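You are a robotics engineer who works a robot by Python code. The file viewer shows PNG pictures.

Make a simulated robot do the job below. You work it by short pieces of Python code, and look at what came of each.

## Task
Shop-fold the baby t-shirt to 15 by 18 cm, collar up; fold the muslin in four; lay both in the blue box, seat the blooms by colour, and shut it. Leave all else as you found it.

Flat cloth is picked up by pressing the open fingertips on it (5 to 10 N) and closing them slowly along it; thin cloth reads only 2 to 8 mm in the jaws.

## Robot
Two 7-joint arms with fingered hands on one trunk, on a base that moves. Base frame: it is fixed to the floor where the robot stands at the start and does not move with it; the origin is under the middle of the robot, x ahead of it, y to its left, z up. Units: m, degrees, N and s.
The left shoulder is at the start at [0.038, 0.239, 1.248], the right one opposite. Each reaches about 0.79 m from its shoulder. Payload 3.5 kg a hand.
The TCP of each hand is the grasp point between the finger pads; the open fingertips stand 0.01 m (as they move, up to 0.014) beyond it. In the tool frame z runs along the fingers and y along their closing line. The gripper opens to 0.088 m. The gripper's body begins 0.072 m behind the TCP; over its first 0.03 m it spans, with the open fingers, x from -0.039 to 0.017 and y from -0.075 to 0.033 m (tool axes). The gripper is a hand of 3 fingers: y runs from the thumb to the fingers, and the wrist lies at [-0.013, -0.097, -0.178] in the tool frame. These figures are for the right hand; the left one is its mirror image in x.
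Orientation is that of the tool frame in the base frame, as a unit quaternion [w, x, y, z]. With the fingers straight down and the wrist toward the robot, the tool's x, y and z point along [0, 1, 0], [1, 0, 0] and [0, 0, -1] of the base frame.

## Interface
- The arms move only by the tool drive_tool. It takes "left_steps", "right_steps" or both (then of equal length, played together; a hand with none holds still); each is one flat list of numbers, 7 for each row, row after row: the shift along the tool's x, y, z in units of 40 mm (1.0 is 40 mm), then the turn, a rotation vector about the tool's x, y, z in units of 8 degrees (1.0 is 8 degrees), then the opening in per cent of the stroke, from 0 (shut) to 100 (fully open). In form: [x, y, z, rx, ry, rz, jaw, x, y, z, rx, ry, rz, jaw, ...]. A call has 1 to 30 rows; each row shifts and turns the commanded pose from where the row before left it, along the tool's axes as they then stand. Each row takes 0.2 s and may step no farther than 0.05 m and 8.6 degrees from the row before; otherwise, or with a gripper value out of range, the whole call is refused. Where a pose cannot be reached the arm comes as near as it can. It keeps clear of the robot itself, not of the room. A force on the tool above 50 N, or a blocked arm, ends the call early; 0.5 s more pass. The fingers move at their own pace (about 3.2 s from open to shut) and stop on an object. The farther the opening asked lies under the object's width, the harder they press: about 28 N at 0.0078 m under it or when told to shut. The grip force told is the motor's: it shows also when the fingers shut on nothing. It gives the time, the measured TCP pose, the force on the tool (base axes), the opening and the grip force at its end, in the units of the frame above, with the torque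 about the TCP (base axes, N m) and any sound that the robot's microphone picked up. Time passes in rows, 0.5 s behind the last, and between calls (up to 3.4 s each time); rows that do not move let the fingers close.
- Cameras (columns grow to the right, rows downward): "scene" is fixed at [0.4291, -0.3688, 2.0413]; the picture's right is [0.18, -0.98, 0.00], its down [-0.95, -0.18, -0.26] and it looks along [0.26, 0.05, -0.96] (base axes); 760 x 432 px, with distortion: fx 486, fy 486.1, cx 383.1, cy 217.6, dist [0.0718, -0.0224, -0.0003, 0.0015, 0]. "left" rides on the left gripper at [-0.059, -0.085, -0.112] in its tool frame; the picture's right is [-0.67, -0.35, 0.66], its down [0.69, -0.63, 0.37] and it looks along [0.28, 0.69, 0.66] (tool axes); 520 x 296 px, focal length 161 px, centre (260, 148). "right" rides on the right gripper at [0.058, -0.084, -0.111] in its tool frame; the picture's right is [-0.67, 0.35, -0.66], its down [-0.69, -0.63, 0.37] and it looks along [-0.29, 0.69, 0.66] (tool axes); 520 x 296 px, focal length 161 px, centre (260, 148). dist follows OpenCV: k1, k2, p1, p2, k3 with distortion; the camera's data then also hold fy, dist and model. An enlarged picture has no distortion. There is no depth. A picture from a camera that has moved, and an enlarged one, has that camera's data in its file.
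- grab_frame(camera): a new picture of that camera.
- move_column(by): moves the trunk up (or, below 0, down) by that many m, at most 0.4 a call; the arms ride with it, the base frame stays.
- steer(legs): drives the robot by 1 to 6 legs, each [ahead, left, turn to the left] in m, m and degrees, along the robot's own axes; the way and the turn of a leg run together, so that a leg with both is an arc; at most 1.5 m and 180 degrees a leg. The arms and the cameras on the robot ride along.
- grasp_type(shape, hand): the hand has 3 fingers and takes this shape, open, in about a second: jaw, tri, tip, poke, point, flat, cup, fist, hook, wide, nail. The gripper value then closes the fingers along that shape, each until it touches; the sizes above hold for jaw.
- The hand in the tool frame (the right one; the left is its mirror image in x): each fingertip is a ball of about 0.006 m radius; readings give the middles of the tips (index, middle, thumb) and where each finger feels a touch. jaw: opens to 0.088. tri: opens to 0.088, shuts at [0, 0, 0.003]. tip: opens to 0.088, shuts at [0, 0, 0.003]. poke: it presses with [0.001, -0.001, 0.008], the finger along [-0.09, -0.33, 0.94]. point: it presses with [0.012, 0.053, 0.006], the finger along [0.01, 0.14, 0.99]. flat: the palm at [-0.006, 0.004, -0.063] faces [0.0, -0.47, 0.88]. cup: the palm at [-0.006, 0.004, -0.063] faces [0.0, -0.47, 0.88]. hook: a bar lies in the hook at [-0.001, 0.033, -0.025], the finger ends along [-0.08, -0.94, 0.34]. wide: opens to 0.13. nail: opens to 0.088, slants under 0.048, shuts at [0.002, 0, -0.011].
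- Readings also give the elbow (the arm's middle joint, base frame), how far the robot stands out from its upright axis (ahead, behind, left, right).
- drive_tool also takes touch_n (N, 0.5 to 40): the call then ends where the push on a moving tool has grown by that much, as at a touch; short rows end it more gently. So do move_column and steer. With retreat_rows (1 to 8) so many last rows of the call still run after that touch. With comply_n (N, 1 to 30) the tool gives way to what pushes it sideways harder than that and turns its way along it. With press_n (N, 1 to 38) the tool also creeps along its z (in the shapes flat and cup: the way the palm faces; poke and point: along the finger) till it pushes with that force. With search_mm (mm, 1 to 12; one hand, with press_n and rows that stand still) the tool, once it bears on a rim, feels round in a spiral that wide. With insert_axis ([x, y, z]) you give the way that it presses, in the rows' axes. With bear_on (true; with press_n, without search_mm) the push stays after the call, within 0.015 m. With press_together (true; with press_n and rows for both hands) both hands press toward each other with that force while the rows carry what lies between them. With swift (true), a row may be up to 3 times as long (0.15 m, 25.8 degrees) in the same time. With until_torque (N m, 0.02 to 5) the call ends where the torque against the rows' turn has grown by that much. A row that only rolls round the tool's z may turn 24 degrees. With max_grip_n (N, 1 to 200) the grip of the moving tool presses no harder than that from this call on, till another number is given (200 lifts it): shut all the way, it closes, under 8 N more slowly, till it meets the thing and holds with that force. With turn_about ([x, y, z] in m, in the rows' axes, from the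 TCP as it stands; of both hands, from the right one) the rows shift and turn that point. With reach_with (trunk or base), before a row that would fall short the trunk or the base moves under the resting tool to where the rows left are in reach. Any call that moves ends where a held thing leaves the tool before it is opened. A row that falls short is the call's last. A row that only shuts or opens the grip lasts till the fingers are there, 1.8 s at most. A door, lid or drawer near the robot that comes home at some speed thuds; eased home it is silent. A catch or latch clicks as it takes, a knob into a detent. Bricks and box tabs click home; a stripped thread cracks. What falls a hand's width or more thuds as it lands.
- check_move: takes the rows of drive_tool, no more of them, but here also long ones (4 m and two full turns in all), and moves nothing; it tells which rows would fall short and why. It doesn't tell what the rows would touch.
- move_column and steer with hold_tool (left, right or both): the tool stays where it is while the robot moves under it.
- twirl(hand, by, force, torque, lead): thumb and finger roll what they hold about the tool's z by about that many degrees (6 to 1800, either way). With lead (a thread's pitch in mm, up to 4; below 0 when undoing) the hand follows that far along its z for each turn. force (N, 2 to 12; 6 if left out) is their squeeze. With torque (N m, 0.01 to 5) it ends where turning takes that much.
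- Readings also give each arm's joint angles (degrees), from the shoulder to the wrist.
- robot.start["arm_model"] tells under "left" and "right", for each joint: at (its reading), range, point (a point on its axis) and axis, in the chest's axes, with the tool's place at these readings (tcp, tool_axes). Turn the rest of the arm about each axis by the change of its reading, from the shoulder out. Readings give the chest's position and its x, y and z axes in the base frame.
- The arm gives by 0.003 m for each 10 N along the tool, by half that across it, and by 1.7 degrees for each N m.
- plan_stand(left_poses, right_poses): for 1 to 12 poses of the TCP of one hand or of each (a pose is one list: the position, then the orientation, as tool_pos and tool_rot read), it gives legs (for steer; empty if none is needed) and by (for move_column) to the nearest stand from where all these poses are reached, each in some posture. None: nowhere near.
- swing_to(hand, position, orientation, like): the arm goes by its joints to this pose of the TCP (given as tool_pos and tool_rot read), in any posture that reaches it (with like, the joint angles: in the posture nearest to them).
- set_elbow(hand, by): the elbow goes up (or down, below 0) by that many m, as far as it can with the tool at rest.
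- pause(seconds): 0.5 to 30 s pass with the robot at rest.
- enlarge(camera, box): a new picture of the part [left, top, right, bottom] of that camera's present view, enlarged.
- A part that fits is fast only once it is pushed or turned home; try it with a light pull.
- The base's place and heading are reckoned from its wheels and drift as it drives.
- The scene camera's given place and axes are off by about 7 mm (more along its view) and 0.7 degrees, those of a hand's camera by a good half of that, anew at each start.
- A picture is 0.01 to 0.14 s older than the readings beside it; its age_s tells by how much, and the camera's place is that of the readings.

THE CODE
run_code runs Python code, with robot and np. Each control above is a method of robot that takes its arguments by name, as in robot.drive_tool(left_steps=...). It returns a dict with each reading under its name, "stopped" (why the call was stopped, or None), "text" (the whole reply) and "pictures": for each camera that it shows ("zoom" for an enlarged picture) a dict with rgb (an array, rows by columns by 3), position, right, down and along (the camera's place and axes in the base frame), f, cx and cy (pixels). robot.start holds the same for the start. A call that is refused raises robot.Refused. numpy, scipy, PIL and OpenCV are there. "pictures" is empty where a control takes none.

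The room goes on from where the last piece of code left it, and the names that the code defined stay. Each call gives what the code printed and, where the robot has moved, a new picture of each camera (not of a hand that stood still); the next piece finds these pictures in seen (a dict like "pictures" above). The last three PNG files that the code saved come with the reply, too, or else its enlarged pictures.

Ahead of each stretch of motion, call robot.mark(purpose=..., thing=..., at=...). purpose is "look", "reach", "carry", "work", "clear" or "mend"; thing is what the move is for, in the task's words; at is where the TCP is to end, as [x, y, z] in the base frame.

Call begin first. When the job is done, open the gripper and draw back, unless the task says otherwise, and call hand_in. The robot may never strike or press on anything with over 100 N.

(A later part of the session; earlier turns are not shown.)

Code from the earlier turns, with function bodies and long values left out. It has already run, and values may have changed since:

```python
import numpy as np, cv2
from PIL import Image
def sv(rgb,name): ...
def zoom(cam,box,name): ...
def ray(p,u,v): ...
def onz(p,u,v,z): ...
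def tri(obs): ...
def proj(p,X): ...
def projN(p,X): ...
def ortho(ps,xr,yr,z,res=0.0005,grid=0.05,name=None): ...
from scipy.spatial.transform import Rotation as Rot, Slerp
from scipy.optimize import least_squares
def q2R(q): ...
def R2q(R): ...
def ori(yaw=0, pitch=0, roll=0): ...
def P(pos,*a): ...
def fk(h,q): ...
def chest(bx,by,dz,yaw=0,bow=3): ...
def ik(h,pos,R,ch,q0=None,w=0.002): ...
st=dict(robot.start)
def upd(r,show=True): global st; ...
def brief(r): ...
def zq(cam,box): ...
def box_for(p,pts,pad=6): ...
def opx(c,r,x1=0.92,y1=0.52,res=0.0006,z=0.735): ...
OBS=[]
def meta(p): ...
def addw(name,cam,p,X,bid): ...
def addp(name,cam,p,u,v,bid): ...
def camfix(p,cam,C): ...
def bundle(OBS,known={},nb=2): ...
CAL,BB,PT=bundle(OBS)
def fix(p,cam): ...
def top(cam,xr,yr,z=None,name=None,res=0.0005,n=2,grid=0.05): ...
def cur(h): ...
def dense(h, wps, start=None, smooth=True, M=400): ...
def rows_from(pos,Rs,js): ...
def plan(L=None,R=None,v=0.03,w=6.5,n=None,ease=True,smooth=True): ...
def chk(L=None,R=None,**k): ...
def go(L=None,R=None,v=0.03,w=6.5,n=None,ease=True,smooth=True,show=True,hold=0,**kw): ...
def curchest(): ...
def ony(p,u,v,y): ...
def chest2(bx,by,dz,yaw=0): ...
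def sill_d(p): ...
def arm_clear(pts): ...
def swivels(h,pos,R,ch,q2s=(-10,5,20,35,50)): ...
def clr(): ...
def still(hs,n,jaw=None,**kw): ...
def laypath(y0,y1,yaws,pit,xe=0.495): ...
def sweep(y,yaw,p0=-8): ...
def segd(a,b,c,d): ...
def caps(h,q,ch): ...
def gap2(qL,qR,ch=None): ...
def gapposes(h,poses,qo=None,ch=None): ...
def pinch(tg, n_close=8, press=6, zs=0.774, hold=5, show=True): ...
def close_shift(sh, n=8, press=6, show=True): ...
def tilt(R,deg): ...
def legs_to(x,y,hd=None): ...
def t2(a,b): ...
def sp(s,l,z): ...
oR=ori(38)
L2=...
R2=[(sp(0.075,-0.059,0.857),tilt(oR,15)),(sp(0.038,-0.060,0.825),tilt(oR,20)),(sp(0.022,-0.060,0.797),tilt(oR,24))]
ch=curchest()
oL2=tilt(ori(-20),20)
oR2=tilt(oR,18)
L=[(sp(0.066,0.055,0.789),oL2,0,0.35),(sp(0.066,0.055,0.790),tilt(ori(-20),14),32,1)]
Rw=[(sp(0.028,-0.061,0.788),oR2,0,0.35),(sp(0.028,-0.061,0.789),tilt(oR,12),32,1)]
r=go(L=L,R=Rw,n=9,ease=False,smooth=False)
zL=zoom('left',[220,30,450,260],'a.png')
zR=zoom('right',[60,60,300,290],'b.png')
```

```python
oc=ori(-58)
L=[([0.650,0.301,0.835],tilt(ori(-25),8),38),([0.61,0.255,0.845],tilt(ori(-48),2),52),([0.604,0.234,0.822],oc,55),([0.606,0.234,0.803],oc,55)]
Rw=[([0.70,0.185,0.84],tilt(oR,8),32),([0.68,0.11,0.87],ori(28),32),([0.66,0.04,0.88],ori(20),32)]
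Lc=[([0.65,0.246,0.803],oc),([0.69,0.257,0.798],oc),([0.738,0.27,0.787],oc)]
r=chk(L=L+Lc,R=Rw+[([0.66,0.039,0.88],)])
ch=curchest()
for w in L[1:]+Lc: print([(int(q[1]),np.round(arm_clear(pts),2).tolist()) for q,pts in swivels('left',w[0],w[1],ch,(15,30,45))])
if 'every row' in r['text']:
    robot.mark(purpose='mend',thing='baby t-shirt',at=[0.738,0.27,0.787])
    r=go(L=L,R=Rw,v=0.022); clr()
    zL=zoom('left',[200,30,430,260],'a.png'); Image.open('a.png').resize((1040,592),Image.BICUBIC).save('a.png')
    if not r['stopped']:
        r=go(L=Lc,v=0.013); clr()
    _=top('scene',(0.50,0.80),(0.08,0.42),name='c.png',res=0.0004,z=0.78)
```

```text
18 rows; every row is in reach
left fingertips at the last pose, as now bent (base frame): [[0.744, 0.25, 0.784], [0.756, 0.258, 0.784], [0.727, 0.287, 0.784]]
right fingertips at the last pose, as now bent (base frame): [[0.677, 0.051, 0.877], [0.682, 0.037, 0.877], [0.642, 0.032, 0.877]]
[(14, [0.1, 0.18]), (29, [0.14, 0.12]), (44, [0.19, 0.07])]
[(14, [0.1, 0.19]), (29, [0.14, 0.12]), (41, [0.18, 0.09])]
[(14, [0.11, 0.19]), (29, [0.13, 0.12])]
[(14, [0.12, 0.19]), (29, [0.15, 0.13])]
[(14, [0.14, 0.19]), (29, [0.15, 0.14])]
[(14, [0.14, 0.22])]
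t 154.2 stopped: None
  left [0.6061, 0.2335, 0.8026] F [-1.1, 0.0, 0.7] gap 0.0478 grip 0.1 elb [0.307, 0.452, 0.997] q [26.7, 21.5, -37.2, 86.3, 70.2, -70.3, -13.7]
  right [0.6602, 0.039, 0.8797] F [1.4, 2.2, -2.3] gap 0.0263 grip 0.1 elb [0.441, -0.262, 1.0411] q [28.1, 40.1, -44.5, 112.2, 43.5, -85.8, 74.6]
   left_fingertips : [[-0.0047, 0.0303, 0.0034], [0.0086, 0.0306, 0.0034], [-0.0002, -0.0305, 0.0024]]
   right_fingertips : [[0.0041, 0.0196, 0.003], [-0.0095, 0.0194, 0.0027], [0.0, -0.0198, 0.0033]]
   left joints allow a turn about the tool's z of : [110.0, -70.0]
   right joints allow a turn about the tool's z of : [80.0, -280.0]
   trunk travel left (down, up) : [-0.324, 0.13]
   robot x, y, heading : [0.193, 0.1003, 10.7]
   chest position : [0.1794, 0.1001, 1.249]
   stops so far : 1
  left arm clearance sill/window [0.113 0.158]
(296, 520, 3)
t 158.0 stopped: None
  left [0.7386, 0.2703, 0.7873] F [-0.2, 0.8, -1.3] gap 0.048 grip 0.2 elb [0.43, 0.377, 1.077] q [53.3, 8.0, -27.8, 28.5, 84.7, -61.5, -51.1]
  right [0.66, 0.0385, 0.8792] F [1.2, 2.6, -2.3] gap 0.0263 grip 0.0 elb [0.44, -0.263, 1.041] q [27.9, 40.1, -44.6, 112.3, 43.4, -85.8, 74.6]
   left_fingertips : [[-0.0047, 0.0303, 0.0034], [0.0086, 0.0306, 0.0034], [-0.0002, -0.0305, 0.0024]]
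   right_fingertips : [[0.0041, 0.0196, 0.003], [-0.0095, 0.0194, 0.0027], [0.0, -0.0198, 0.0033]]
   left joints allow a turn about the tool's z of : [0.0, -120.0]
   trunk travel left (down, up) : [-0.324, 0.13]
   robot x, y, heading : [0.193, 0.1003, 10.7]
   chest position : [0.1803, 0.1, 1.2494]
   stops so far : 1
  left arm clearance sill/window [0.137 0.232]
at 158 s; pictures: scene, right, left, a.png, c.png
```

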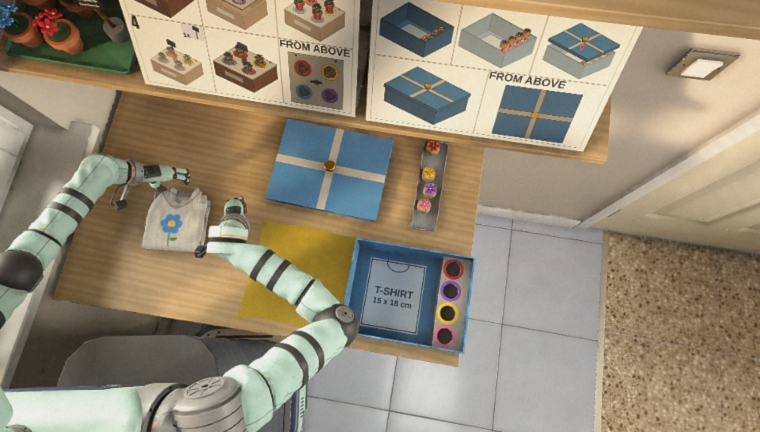

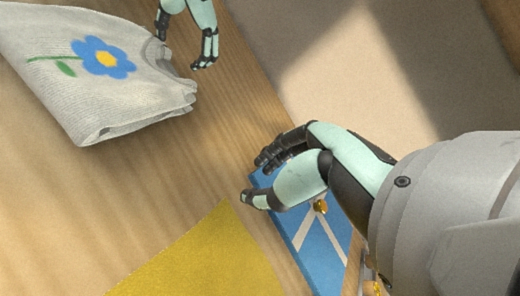

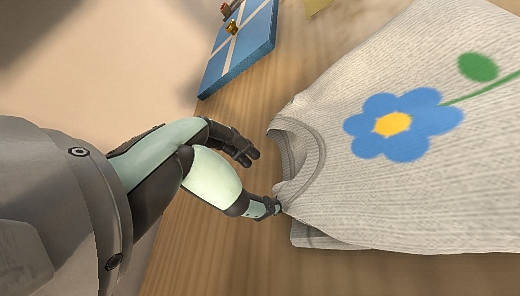

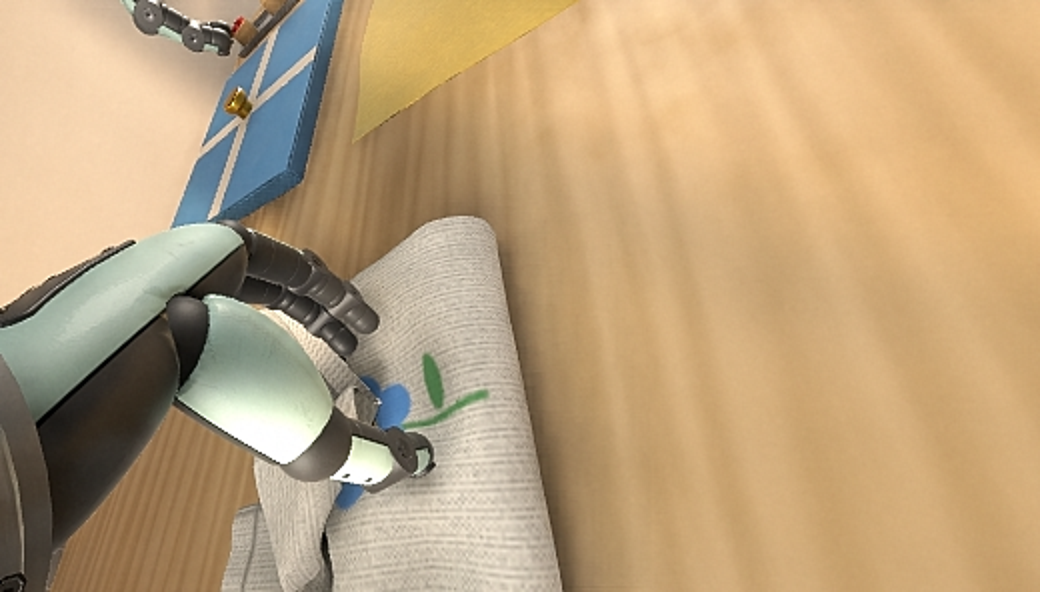

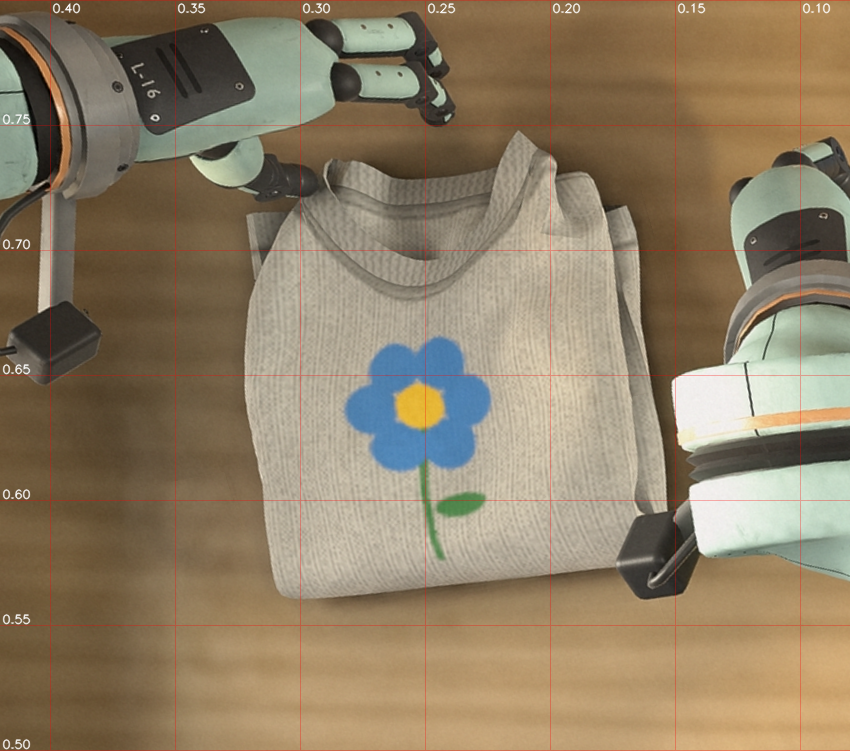

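```python
for stand in [(0.125,-0.08,-0.10,0),(0.125,-0.05,-0.10,0),(0.12,-0.10,-0.12,0),(0.13,-0.04,-0.12,-6)]:
    ch=chest2(*stand); o=[]
    for h,pos,Rr in (('left',[0.678,0.015,0.77],ori(-90)),('left',[0.678,0.10,0.775],ori(-90)),('left',[0.678,-0.01,0.86],ori(-85,-8)),('left',[0.678,-0.13,0.775],ori(-80,-12)),
                     ('right',[0.446,0.015,0.77],ori(90)),('right',[0.446,0.10,0.775],ori(90)),('right',[0.446,-0.13,0.775],ori(80,10)),
                     ('left',[0.68,-0.03,0.77],ori(-20)),('right',[0.68,-0.13,0.77],ori(25)),('left',[0.445,-0.03,0.775],ori(-25,10)),('right',[0.445,-0.13,0.775],ori(30,10))):
        q,e,er,pts=ik(h,pos,Rr,ch,q0=st[h+'_joint angles']); o.append('%.3f/%d'%(e,q[3]))
    print(stand,o)
_=top('scene',(0.38,0.78),(-0.30,0.18),name='a.png',res=0.0005,z=0.76)
```

```text
(0.125, -0.08, -0.1, 0) ['0.000/60', '0.000/61', '0.000/72', '0.000/45', '0.000/104', '0.000/89', '0.000/123', '0.000/85', '0.000/86', '0.000/131', '0.000/133']
(0.125, -0.05, -0.1, 0) ['0.000/59', '0.000/62', '0.000/70', '0.000/36', '0.000/108', '0.000/95', '0.000/124', '0.000/82', '0.000/88', '0.000/128', '0.000/136']
(0.12, -0.1, -0.12, 0) ['0.000/64', '0.000/64', '0.000/75', '0.000/54', '0.000/103', '0.000/87', '0.000/125', '0.000/90', '0.000/86', '0.000/136', '0.000/135']
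(0.13, -0.04, -0.12, -6) ['0.000/75', '0.000/77', '0.000/83', '0.000/57', '0.000/109', '0.000/96', '0.000/124', '0.000/93', '0.000/87', '0.000/134', '0.000/137']
at 158 s; pictures: a.png
```

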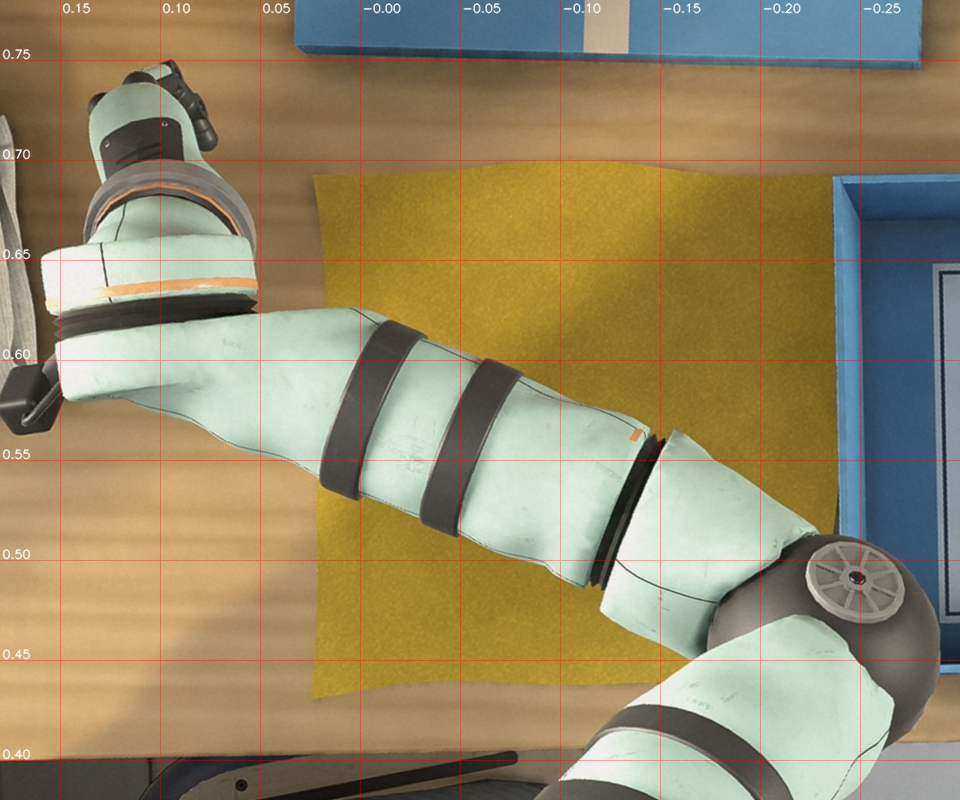

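```python
BOX=dict(lo=np.array([0.44,-0.555,0.76]),hi=np.array([0.678,-0.247,0.858]))
def box_d(p): return np.linalg.norm(np.maximum(0,np.maximum(BOX['lo']-p,p-BOX['hi'])))
def boxgap(h,q,ch=None):
    return [round(float(min(box_d(a+(b-a)*t) for t in np.linspace(0,1,8))-r_),3) for a,b,r_ in caps(h,q,ch or curchest())]
def clr():
    cp,cR=curchest(); pts=[cp+cR@p for p in fk('left',st['left_joint angles'])[2]]
    print('  clearance sill/window',np.round(arm_clear(pts),3),'box R',boxgap('right',st['right_joint angles']),'arms',round(gap2(st['left_joint angles'],st['right_joint angles']),3))
ch=chest2(0.125,-0.06,-0.09,-3)
for pos,Rr in (([0.446,0.015,0.77],ori(90)),([0.446,-0.13,0.775],ori(80,8)),([0.68,-0.13,0.77],ori(25)),([0.445,-0.13,0.775],ori(30,10))):
    print(pos,[(int(q[1]),np.round(pts[3],2).tolist(),min(boxgap('right',q,ch))) for q,pts in swivels('right',pos,Rr,ch,(5,25,45))])
L=[([0.738,0.272,0.83],ori(-60),45),([0.712,0.305,0.915],ori(-76),28)]
Rw=[([0.58,0.12,0.905],ori(60),30),([0.487,0.24,0.915],ori(103),28)]
r=chk(L=L,R=Rw)
if 'every row' in r['text']:
    robot.mark(purpose='reach',thing='muslin',at=[0.678,0.02,0.77])
    r=go(L=L,R=Rw,v=0.035,w=7.5,show=False); print(r['stopped']); clr()
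    if not r['stopped']:
        r=upd(robot.steer(legs=legs_to(0.125,-0.06,-3)),show=False); print(r['stopped'])
        r=upd(robot.move_column(by=-0.095)); clr()
```

```text
[0.446, 0.015, 0.77] [(4, [0.29, -0.3, 0.87], 0.05), (24, [0.43, -0.36, 1.0], 0.07)]
[0.446, -0.13, 0.775] [(5, [0.17, -0.32, 0.85], 0.003), (24, [0.21, -0.42, 0.87], 0.003), (44, [0.28, -0.49, 0.94], 0.003)]
[0.68, -0.13, 0.77] [(5, [0.34, -0.3, 0.9], 0.011), (24, [0.39, -0.38, 0.96], 0.037)]
[0.445, -0.13, 0.775] [(5, [0.09, -0.31, 0.86], 0.037), (24, [0.15, -0.41, 0.87], 0.037), (44, [0.29, -0.49, 0.95], 0.037)]
16 rows; every row is in reach
left fingertips at the last pose, as now bent (base frame): [[0.714, 0.275, 0.912], [0.727, 0.278, 0.912], [0.704, 0.335, 0.912]]
right fingertips at the last pose, as now bent (base frame): [[0.479, 0.26, 0.913], [0.492, 0.263, 0.913], [0.492, 0.222, 0.913]]
None
  clearance sill/window [0.201 0.157] box R [0.192, 0.197, 0.407, 0.449, 0.478, 0.407] arms 0.136
None
t 165.8 stopped: None
  left [0.6561, 0.029, 0.8208] F [0.6, 0.8, -1.4] gap 0.0251 grip 0.0 elb [0.419, 0.272, 0.983] q [52.9, 29.8, -32.4, 72.1, 104.4, -91.1, -29.6]
  right [0.4229, 0.0188, 0.8222] F [1.9, -0.1, 1.1] gap 0.0256 grip 0.0 elb [0.421, -0.366, 1.02] q [66.3, 28.9, -77.2, 112.7, 75.0, -60.7, 20.9]
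   left_fingertips : [[-0.0046, 0.0177, 0.0026], [0.0091, 0.0178, 0.0035], [-0.0003, -0.0198, 0.002]]
   right_fingertips : [[0.0049, 0.0181, 0.003], [-0.0085, 0.0191, 0.0034], [0.0, -0.0198, 0.0033]]
   trunk travel left (down, up) : [-0.229, 0.225]
   robot x, y, heading : [0.1016, -0.0454, -2.9]
   chest position : [0.1192, -0.047, 1.1521]
   stops so far : 1
  clearance sill/window [0.218 0.337] box R [0.108, 0.105, 0.167, 0.206, 0.252, 0.191] arms 0.141
at 166 s; pictures: scene, right, left
```

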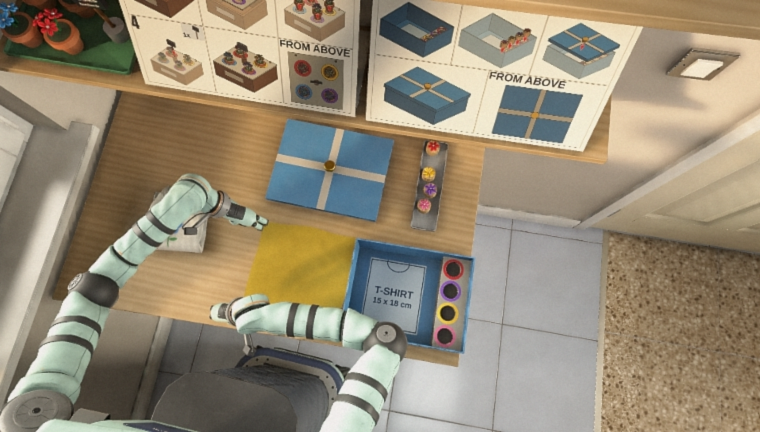

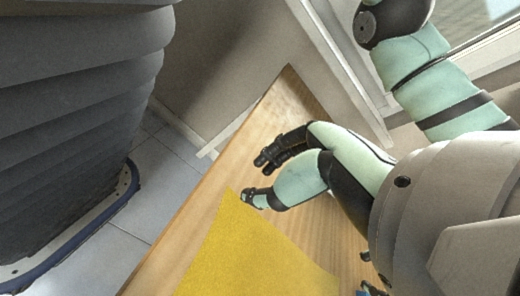

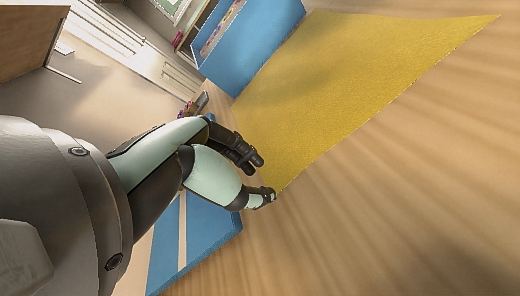

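```python
def legs_to(x,y,hd=None):
    bx,by,h=st['robot x, y, heading']; t=0. if hd is None else float(hd-h)
    k=1 if abs(t)<1e-3 else np.radians(t/2)/np.sin(np.radians(t/2))
    d=k*Rot.from_euler('z',-(h+t/2),degrees=True).apply([x-bx,y-by,0])
    return [[float(d[0]),float(d[1]),t]]
_=top('left',(0.40,0.74),(-0.28,0.10),name='a.png',res=0.0005,n=2,z=0.7605)
_=top('right',(0.38,0.60),(-0.12,0.10),name='b.png',res=0.0003,n=2,z=0.7605)
_=top('scene',(0.38,0.78),(-0.30,0.18),name='c.png',res=0.0005,z=0.7605)
_=chk(L=[([0.678,0.02,0.77],ori(-92)),([0.678,0.11,0.775],ori(-90)),([0.678,0.0,0.86],ori(-80,-5)),([0.678,-0.125,0.775],ori(-70,-8))],
      R=[([0.446,0.02,0.77],ori(92)),([0.446,0.11,0.775],ori(90)),([0.446,0.0,0.86],ori(80,3)),([0.446,-0.125,0.775],ori(70,5))])
```

```text
24 rows; every row is in reach
left fingertips at the last pose, as now bent (base frame): [[0.68, -0.144, 0.768], [0.693, -0.139, 0.768], [0.672, -0.108, 0.775]]
right fingertips at the last pose, as now bent (base frame): [[0.449, -0.105, 0.773], [0.462, -0.11, 0.773], [0.44, -0.144, 0.769]]
at 166 s; pictures: scene, a.png, b.png, c.png
```

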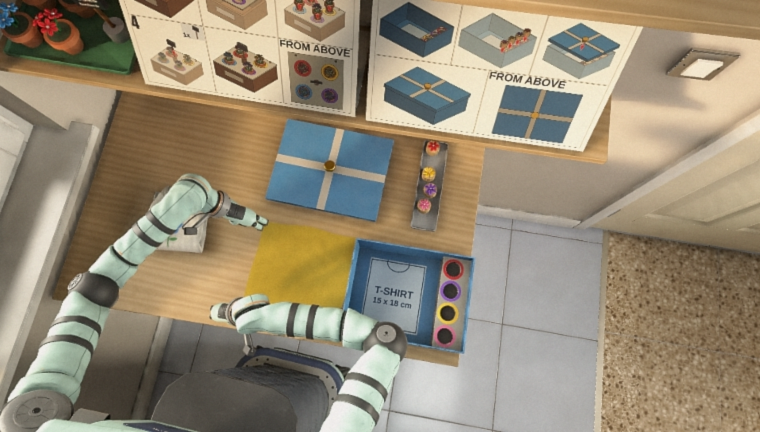

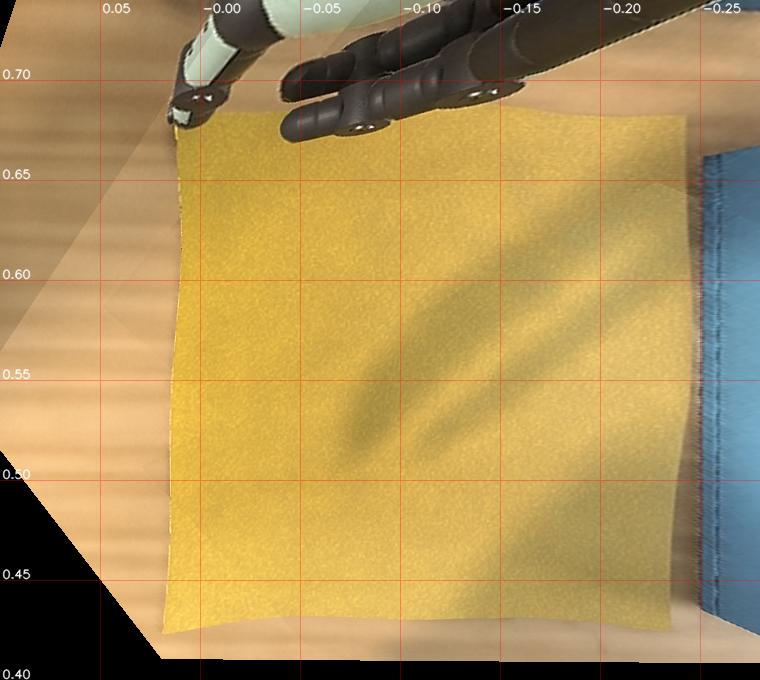

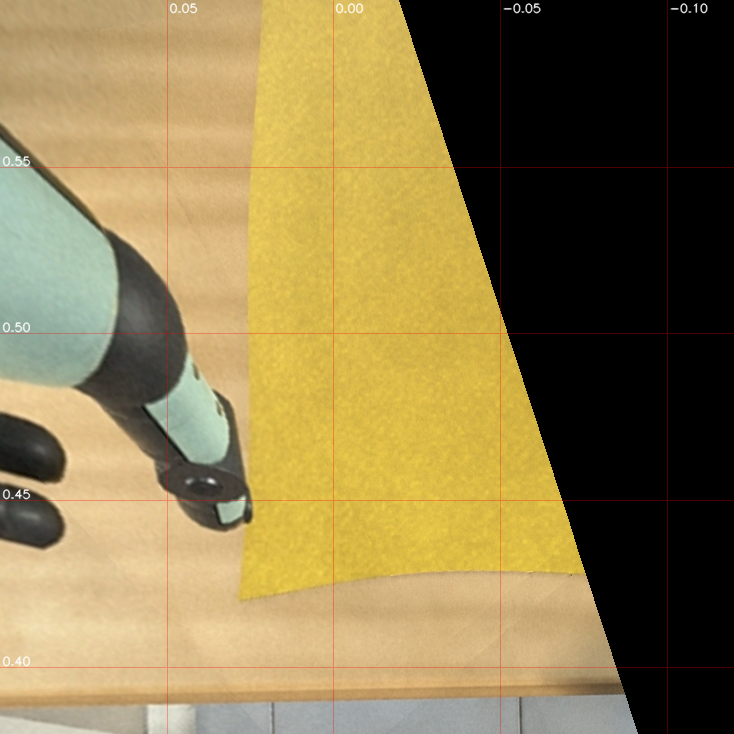

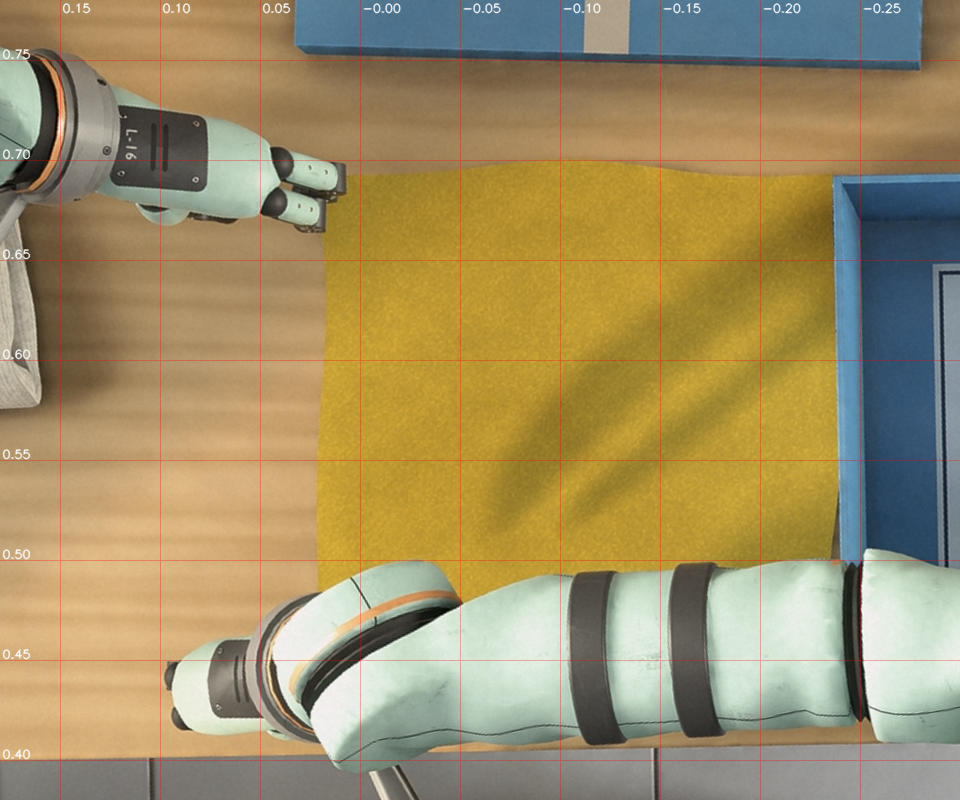

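```python
pl=robot.grab_frame(camera='left')['pictures']['left']; pr=robot.grab_frame(camera='right')['pictures']['right']
def tips_world(h):
    p,Rr=cur(h); return [p+Rr.apply(t) for t in st[h+'_fingertips']]
for h,box,nm in(('left',[225,140,305,220],'a.png'),('right',[215,140,295,220],'b.png')):
    z=zq(h,box); im=cv2.resize(np.asarray(z['rgb']).astype(np.uint8),None,fx=2,fy=2,interpolation=cv2.INTER_CUBIC)
    for t in tips_world(h):
        for pz,col in((z,(255,0,0)),(fix(z,h),(0,255,0))):
            u,v=proj(pz,t)*2; rr=2*z['f']*0.006/((t-z['position'])@z['along']); cv2.circle(im,(int(u),int(v)),int(rr),col,1)
        print(h,proj(z,t)*2)
    sv(im,nm); globals()['zt_'+h]=z
```

```text
left [496.5218 171.6496]
left [434.4942 237.6442]
left [584.3677 421.6033]
right [525.3049 161.9361]
right [591.3826 221.3491]
right [431.1854 419.3819]
at 166 s; pictures: a.png, b.png
```

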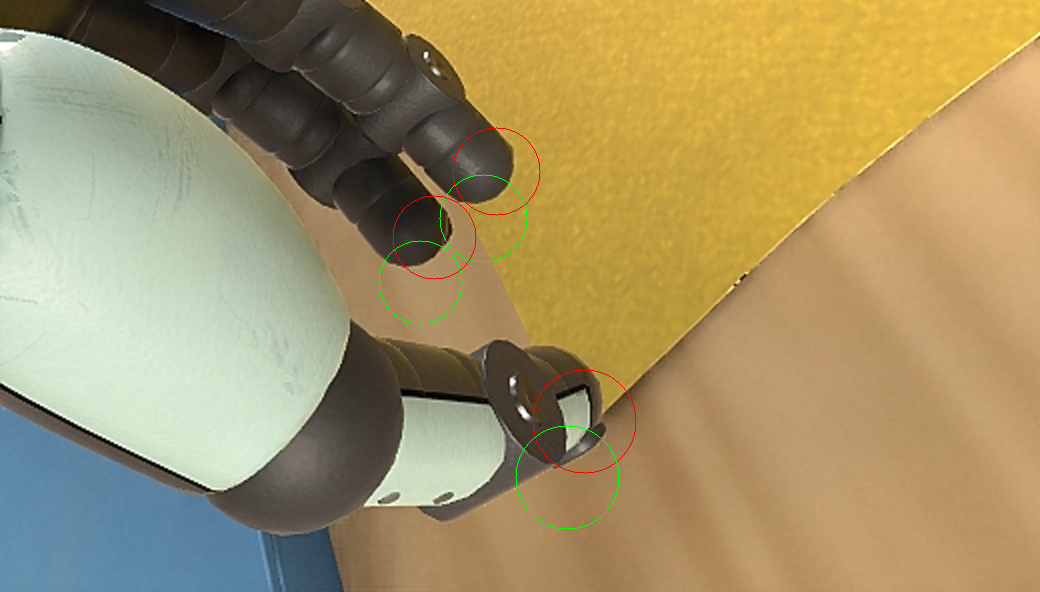

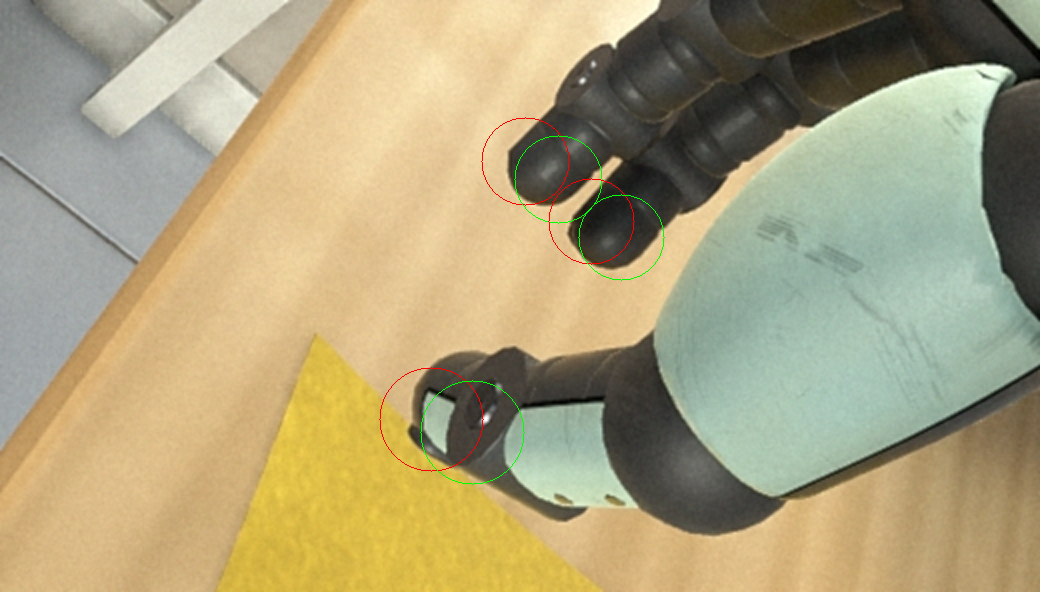

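```python
def addo(name,cam,p,X,bid):  # X: point read off an ortho made with the present fix
    f=fix(p,cam); d=np.asarray(X)-f['position']; c=np.array([d@f['right'],d@f['down'],d@f['along']]); OBS.append((name,cam,meta(p),c/np.linalg.norm(c),bid))
for nm,(c,rw) in dict(mNL=(163,633),mNR=(671,630),mFR=(686,116)).items(): addo(nm,'left',pl,opx(c,rw,0.74,0.10,0.0005,0.7605),2)
addo('mNL','right',pr,opx(240,600,0.60,0.10,0.0003,0.7605),2)
TIP=[]
for h,uvs in(('left',[(475,163),(408,226)]),('right',[(547,168),(610,230)])):
    z=globals()['zt_'+h]; p,Rr=cur(h)
    for t,(u,v) in zip(tips_world(h),uvs):
        c=np.array([(u/2-z['cx'])/z['f'],(v/2-z['cy'])/z['f'],1]); TIP.append((h,meta(z),t,Rr,c/np.linalg.norm(c)))
def bundle(OBS,known={},nb=3,bs=None):
    names=sorted({o[0] for o in OBS}); idx={n:i for i,n in enumerate(names)}; X0=[]
    for n in names:
        o=[o for o in OBS if o[0]==n][0]; M=np.array([o[2]['right'],o[2]['down'],o[2]['along']]).T; d=M@o[3]
        X0.append(o[2]['position']+d*(0.76-o[2]['position'][2])/d[2])
    k0=18+3*(nb-1)
    def un(v): return {'scene':v[:6],'left':v[6:12],'right':v[12:18]},np.r_[[0,0,0],v[18:k0]].reshape(-1,3),v[k0:k0+3],v[k0+3:].reshape(-1,3)
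    def f(v):
        C,B,to,X=un(v); res=[]
        for n,cam,p,c,b in OBS:
            o,M=camfix(p,cam,C); x=X[idx[n]].copy()
            if cam!='scene':
                bb=B[b]; x=x+np.array([bb[0]-bb[2]*(x[1]-0.0),bb[1]+bb[2]*(x[0]-0.55),0])
            d=M.T@(x-o); d/=np.linalg.norm(d); res+=list((d-c)/(0.0012 if cam=='scene' else 0.004))
        for h,p,t,Rr,c in TIP:
            o,M=camfix(p,h,C); x=t+Rr.apply(to*np.array([1 if h=='right' else -1,1,1])); d=M.T@(x-o); d/=np.linalg.norm(d); res+=list((d-c)/0.005)
        res+=list(to/0.002); res+=list(C['scene']/np.array([.005,.005,.009,.008,.008,.008]))
        for h in('left','right'): res+=list(C[h]/np.array([.0025,.0025,.004,.005,.005,.005]))
        for i,b in enumerate(B[1:]): res+=list(b/(np.array([.004,.004,.005])*(1 if i==0 else 2.5)))
        for n,(z,s) in known.items(): res.append((X[idx[n]][2]-z)/s)
        res.append((X[idx['bFL']][2]-X[idx['bNL']][2])/0.001)
        return np.array(res)
    s=least_squares(f,np.r_[np.zeros(k0+3),np.array(X0).ravel()],loss='soft_l1')
    C,B,to,X=un(s.x); print('cost',s.cost,'tip off',to); return C,B,dict(zip(names,X))
KN={n:(0.7605,0.001) for n in('mNL','mNR','mFL','mFR')}; KN.update({n:(0.763,0.002) for n in('fl','stem','aR','hR','sLt','sLb','sRt','nR')}); KN['lidb']=(0.759,0.001)
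CAL0=CAL; CAL,BB,PT=bundle(OBS,KN)
print(CAL); print(BB)
for k in('mNL','mNR','mFL','mFR','bFL','bNL','lidb'): print(k,PT[k])
_=top('left',(0.40,0.74),(-0.28,0.10),name='a.png',res=0.0005,n=2,z=0.7605)
_=top('right',(0.38,0.60),(-0.12,0.10),name='b.png',res=0.0003,n=2,z=0.7605)
```

```text
cost 18.368613908636515 tip off [ 0.0005 -0.0003  0.0003]
{'scene': array([ 0.0011,  0.0011, -0.004 , -0.01  , -0.0099, -0.0035]), 'left': array([ 0.0031,  0.0008, -0.0053,  0.0035,  0.0034, -0.0169]), 'right': array([-0.0035, -0.0007, -0.0109,  0.0051, -0.002 , -0.0059])}
[[ 0.      0.      0.    ]
 [ 0.0016  0.0006 -0.0004]
 [-0.0011  0.002   0.0038]]
mNL [0.4229 0.0231 0.7603]
mNR [ 0.4257 -0.233   0.7607]
mFL [0.6839 0.0239 0.7605]
mFR [ 0.685  -0.2376  0.7605]
bFL [ 0.6641 -0.2461  0.8603]
bNL [ 0.4373 -0.2526  0.8606]
lidb [0.7455 0.0297 0.7594]
at 166 s; pictures: a.png, b.png
```

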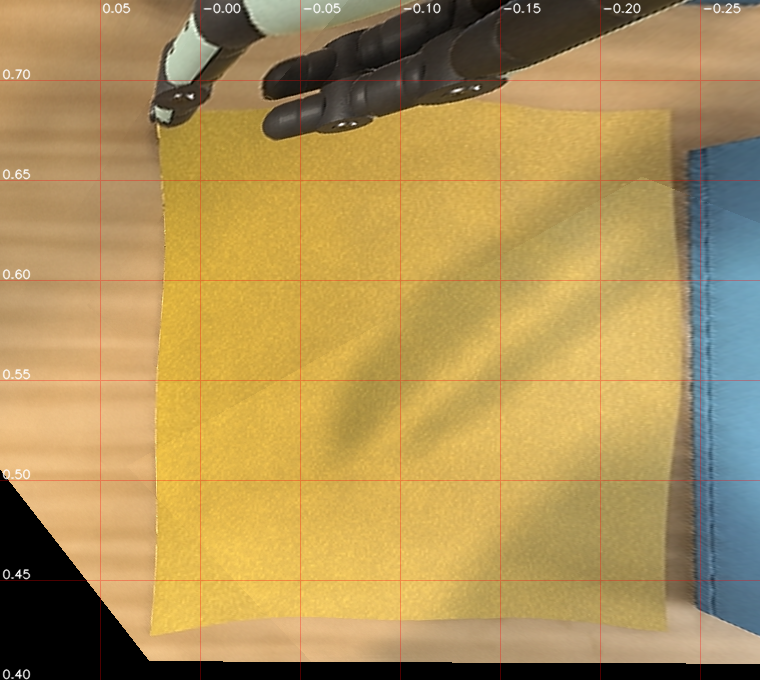

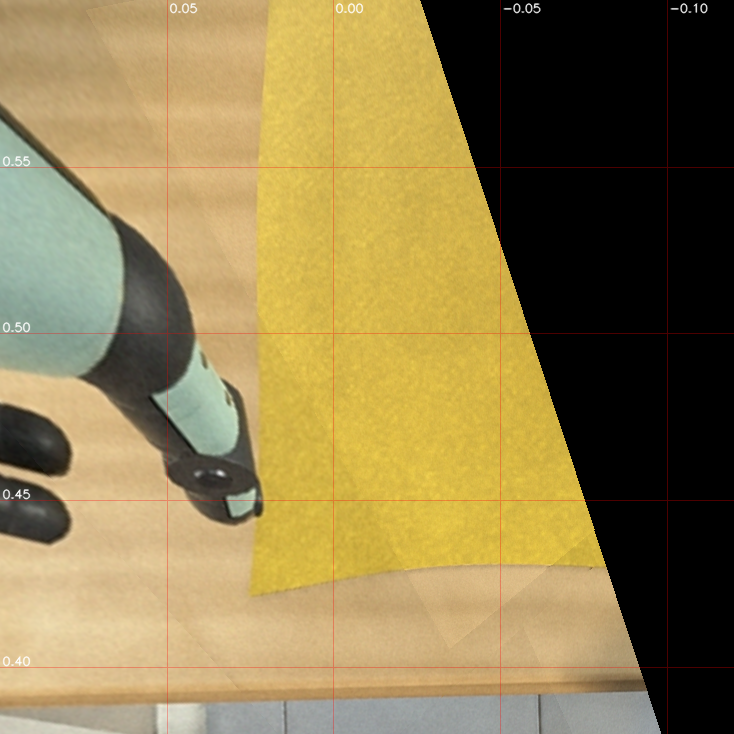

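```python
oL,oR=ori(-92),ori(94)
L=[([0.667,0.004,0.795],oL,25),([0.668,0.002,0.774],oL,25)]; Rw=[([0.440,0.005,0.795],oR,25),([0.441,0.004,0.774],oR,25)]
r=chk(L=L,R=Rw)
if 'every row' in r['text']:
    robot.mark(purpose='reach',thing='muslin',at=[0.668,0.002,0.769])
    r=go(L=L,R=Rw,v=0.016,show=False); print(r['stopped'])
    if not r['stopped']:
        r=still(['left','right'],5,press_n=7,show=False); print(st['left_tool_pos'],st['left_contact_force'],st['right_tool_pos'],st['right_contact_force'],r['stopped'])
        r=still(['left','right'],8,jaw=0,press_n=7)
        za=zoom('left',[180,100,380,240],'a.png'); Image.open('a.png').resize((1040,592),Image.BICUBIC).save('a.png')
        za=zoom('right',[140,100,340,240],'b.png'); Image.open('b.png').resize((1040,592),Image.BICUBIC).save('b.png')
```

```text
3 rows; every row is in reach
left fingertips at the last pose, as now bent (base frame): [[0.662, -0.016, 0.77], [0.676, -0.017, 0.77], [0.668, 0.021, 0.77]]
right fingertips at the last pose, as now bent (base frame): [[0.436, 0.023, 0.77], [0.449, 0.023, 0.77], [0.443, -0.016, 0.77]]
None
[0.6678, 0.0007, 0.7701] [-0.1, 0.9, 9.7] [0.4411, 0.004, 0.7706] [1.0, -0.9, 8.8] None
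t 172.2 stopped: None
  left [0.667, -0.0001, 0.7689] F [-0.7, -0.8, 8.1] gap 0.0034 grip 28.1 elb [0.425, 0.225, 0.975] q [55.0, 21.1, -32.9, 56.1, 100.2, -85.7, -42.3]
  right [0.4415, 0.0036, 0.769] F [4.8, 0.4, 7.6] gap 0.0038 grip 27.8 elb [0.408, -0.3701, 1.002] q [62.4, 28.7, -79.4, 103.0, 78.8, -53.5, 2.0]
   left_mean force : [-0.63, -0.65, 6.66]
   left_fingertips : [[-0.0058, 0.0047, 0.0019], [0.0086, 0.0027, 0.0013], [0.0001, -0.002, 0.0001]]
   right_mean force : [1.47, 0.8, 6.31]
   right_fingertips : [[0.0058, 0.0034, 0.001], [-0.0087, 0.0049, 0.0016], [-0.0006, -0.0025, -0.0002]]
   left joints allow a turn about the tool's z of : [20.0, -150.0]
   right joints allow a turn about the tool's z of : [110.0, -230.0]
   trunk travel left (down, up) : [-0.229, 0.225]
   robot x, y, heading : [0.1016, -0.0455, -2.9]
   chest position : [0.1174, -0.0478, 1.1523]
   stops so far : 1
(296, 520, 3)
(296, 520, 3)
at 173 s; pictures: scene, right, left, a.png, b.png
```

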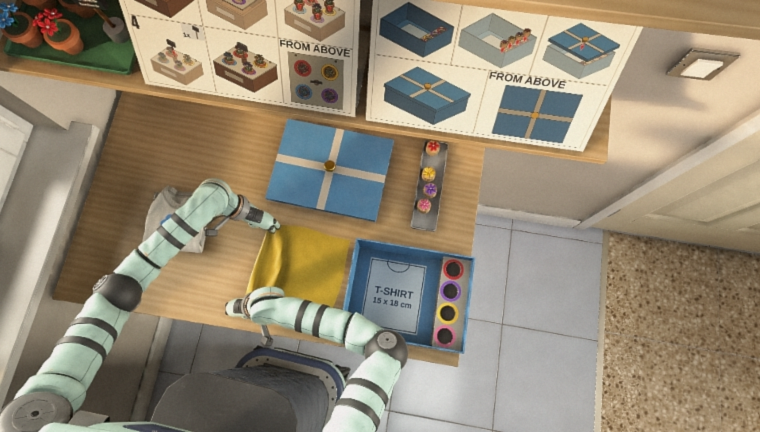

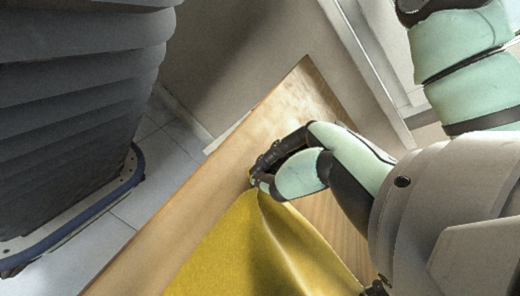

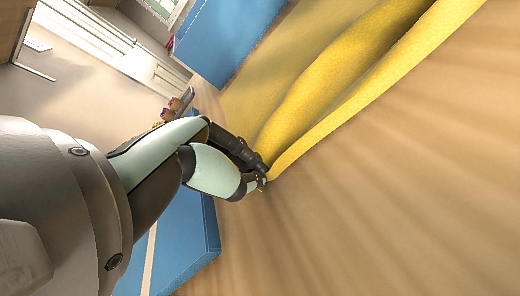

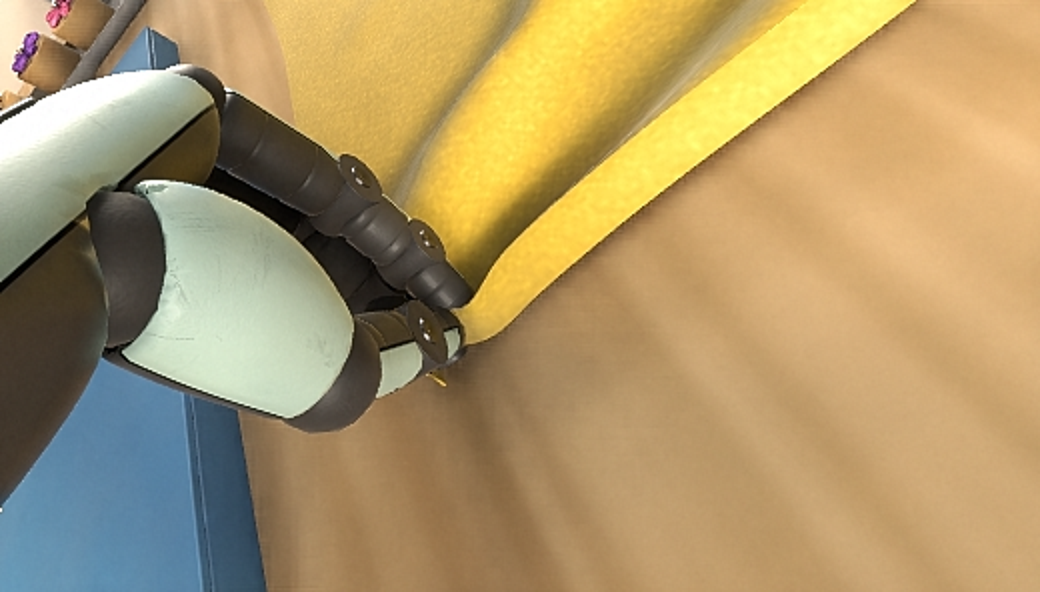

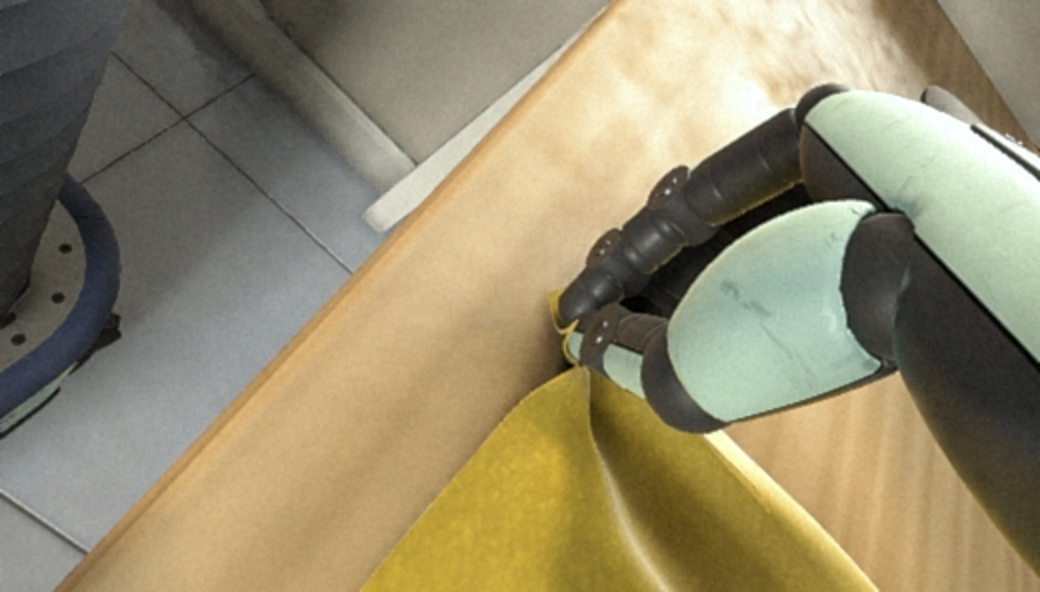

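```python
robot.mark(purpose='work',thing='muslin',at=[0.666,-0.095,0.778])
ys=[0.04,0.088,0.085,0.05,-0.005,-0.06,-0.09]; zs=[0.776,0.78,0.805,0.835,0.845,0.822,0.785]
L=[([0.6655,y,z],ori(yw,p)) for y,z,yw,p in zip(ys,zs,[-91,-90,-89,-87,-84,-81,-78],[0,0,0,-3,-6,-9,-10])]
Rw=[([0.443,y+0.003,z],ori(yw,p)) for y,z,yw,p in zip(ys,zs,[93,91,90,88,85,82,80],[0,0,0,3,6,9,10])]
r=chk(L=L,R=Rw,v=0.018)
if 'every row' in r['text']:
    r=go(L=L,R=Rw,v=0.018); clr()
    _=top('scene',(0.38,0.78),(-0.25,0.18),name='c.png',res=0.0005,z=0.7605)
    _=top('left',(0.38,0.74),(-0.20,0.10),name='a.png',res=0.0005,n=2,z=0.7605)
    _=top('right',(0.38,0.74),(-0.20,0.10),name='b.png',res=0.0005,n=2,z=0.7605)
```

```text
25 rows; every row is in reach
left fingertips at the last pose, as now bent (base frame): [[0.661, -0.094, 0.778], [0.673, -0.089, 0.779], [0.665, -0.086, 0.781]]
right fingertips at the last pose, as now bent (base frame): [[0.439, -0.081, 0.782], [0.452, -0.083, 0.782], [0.444, -0.089, 0.783]]
t 178.0 stopped: None
  left [0.6659, -0.0886, 0.7806] F [-1.8, 0.9, 0.5] gap 0.0 grip 28.2 elb [0.443, 0.1601, 1.0] q [64.3, 11.8, -43.6, 52.7, 84.9, -79.9, -14.7]
  right [0.4439, -0.0879, 0.783] F [4.2, 2.0, -0.1] gap 0.0003 grip 28.1 elb [0.344, -0.4779, 1.007] q [50.1, 49.5, -73.1, 117.9, 69.6, -40.1, 2.7]
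   left_fingertips : [[-0.0038, -0.0035, 0.0004], [0.0107, 0.0031, 0.0018], [0.0018, 0.0062, -0.0032]]
   right_fingertips : [[0.0049, 0.0029, 0.0018], [-0.0059, 0.0047, 0.0024], [-0.0001, -0.0013, 0.0007]]
   left joints allow a turn about the tool's z of : [20.0, -120.0]
   right joints allow a turn about the tool's z of : [110.0, -310.0]
   trunk travel left (down, up) : [-0.229, 0.225]
   robot x, y, heading : [0.1016, -0.0454, -2.9]
   chest position : [0.119, -0.0487, 1.1522]
   stops so far : 1
  clearance sill/window [0.328 0.424] box R [0.121, 0.043, 0.034, 0.075, 0.14, 0.066] arms 0.117
at 178 s; pictures: scene, right, left, c.png, a.png, b.png
```

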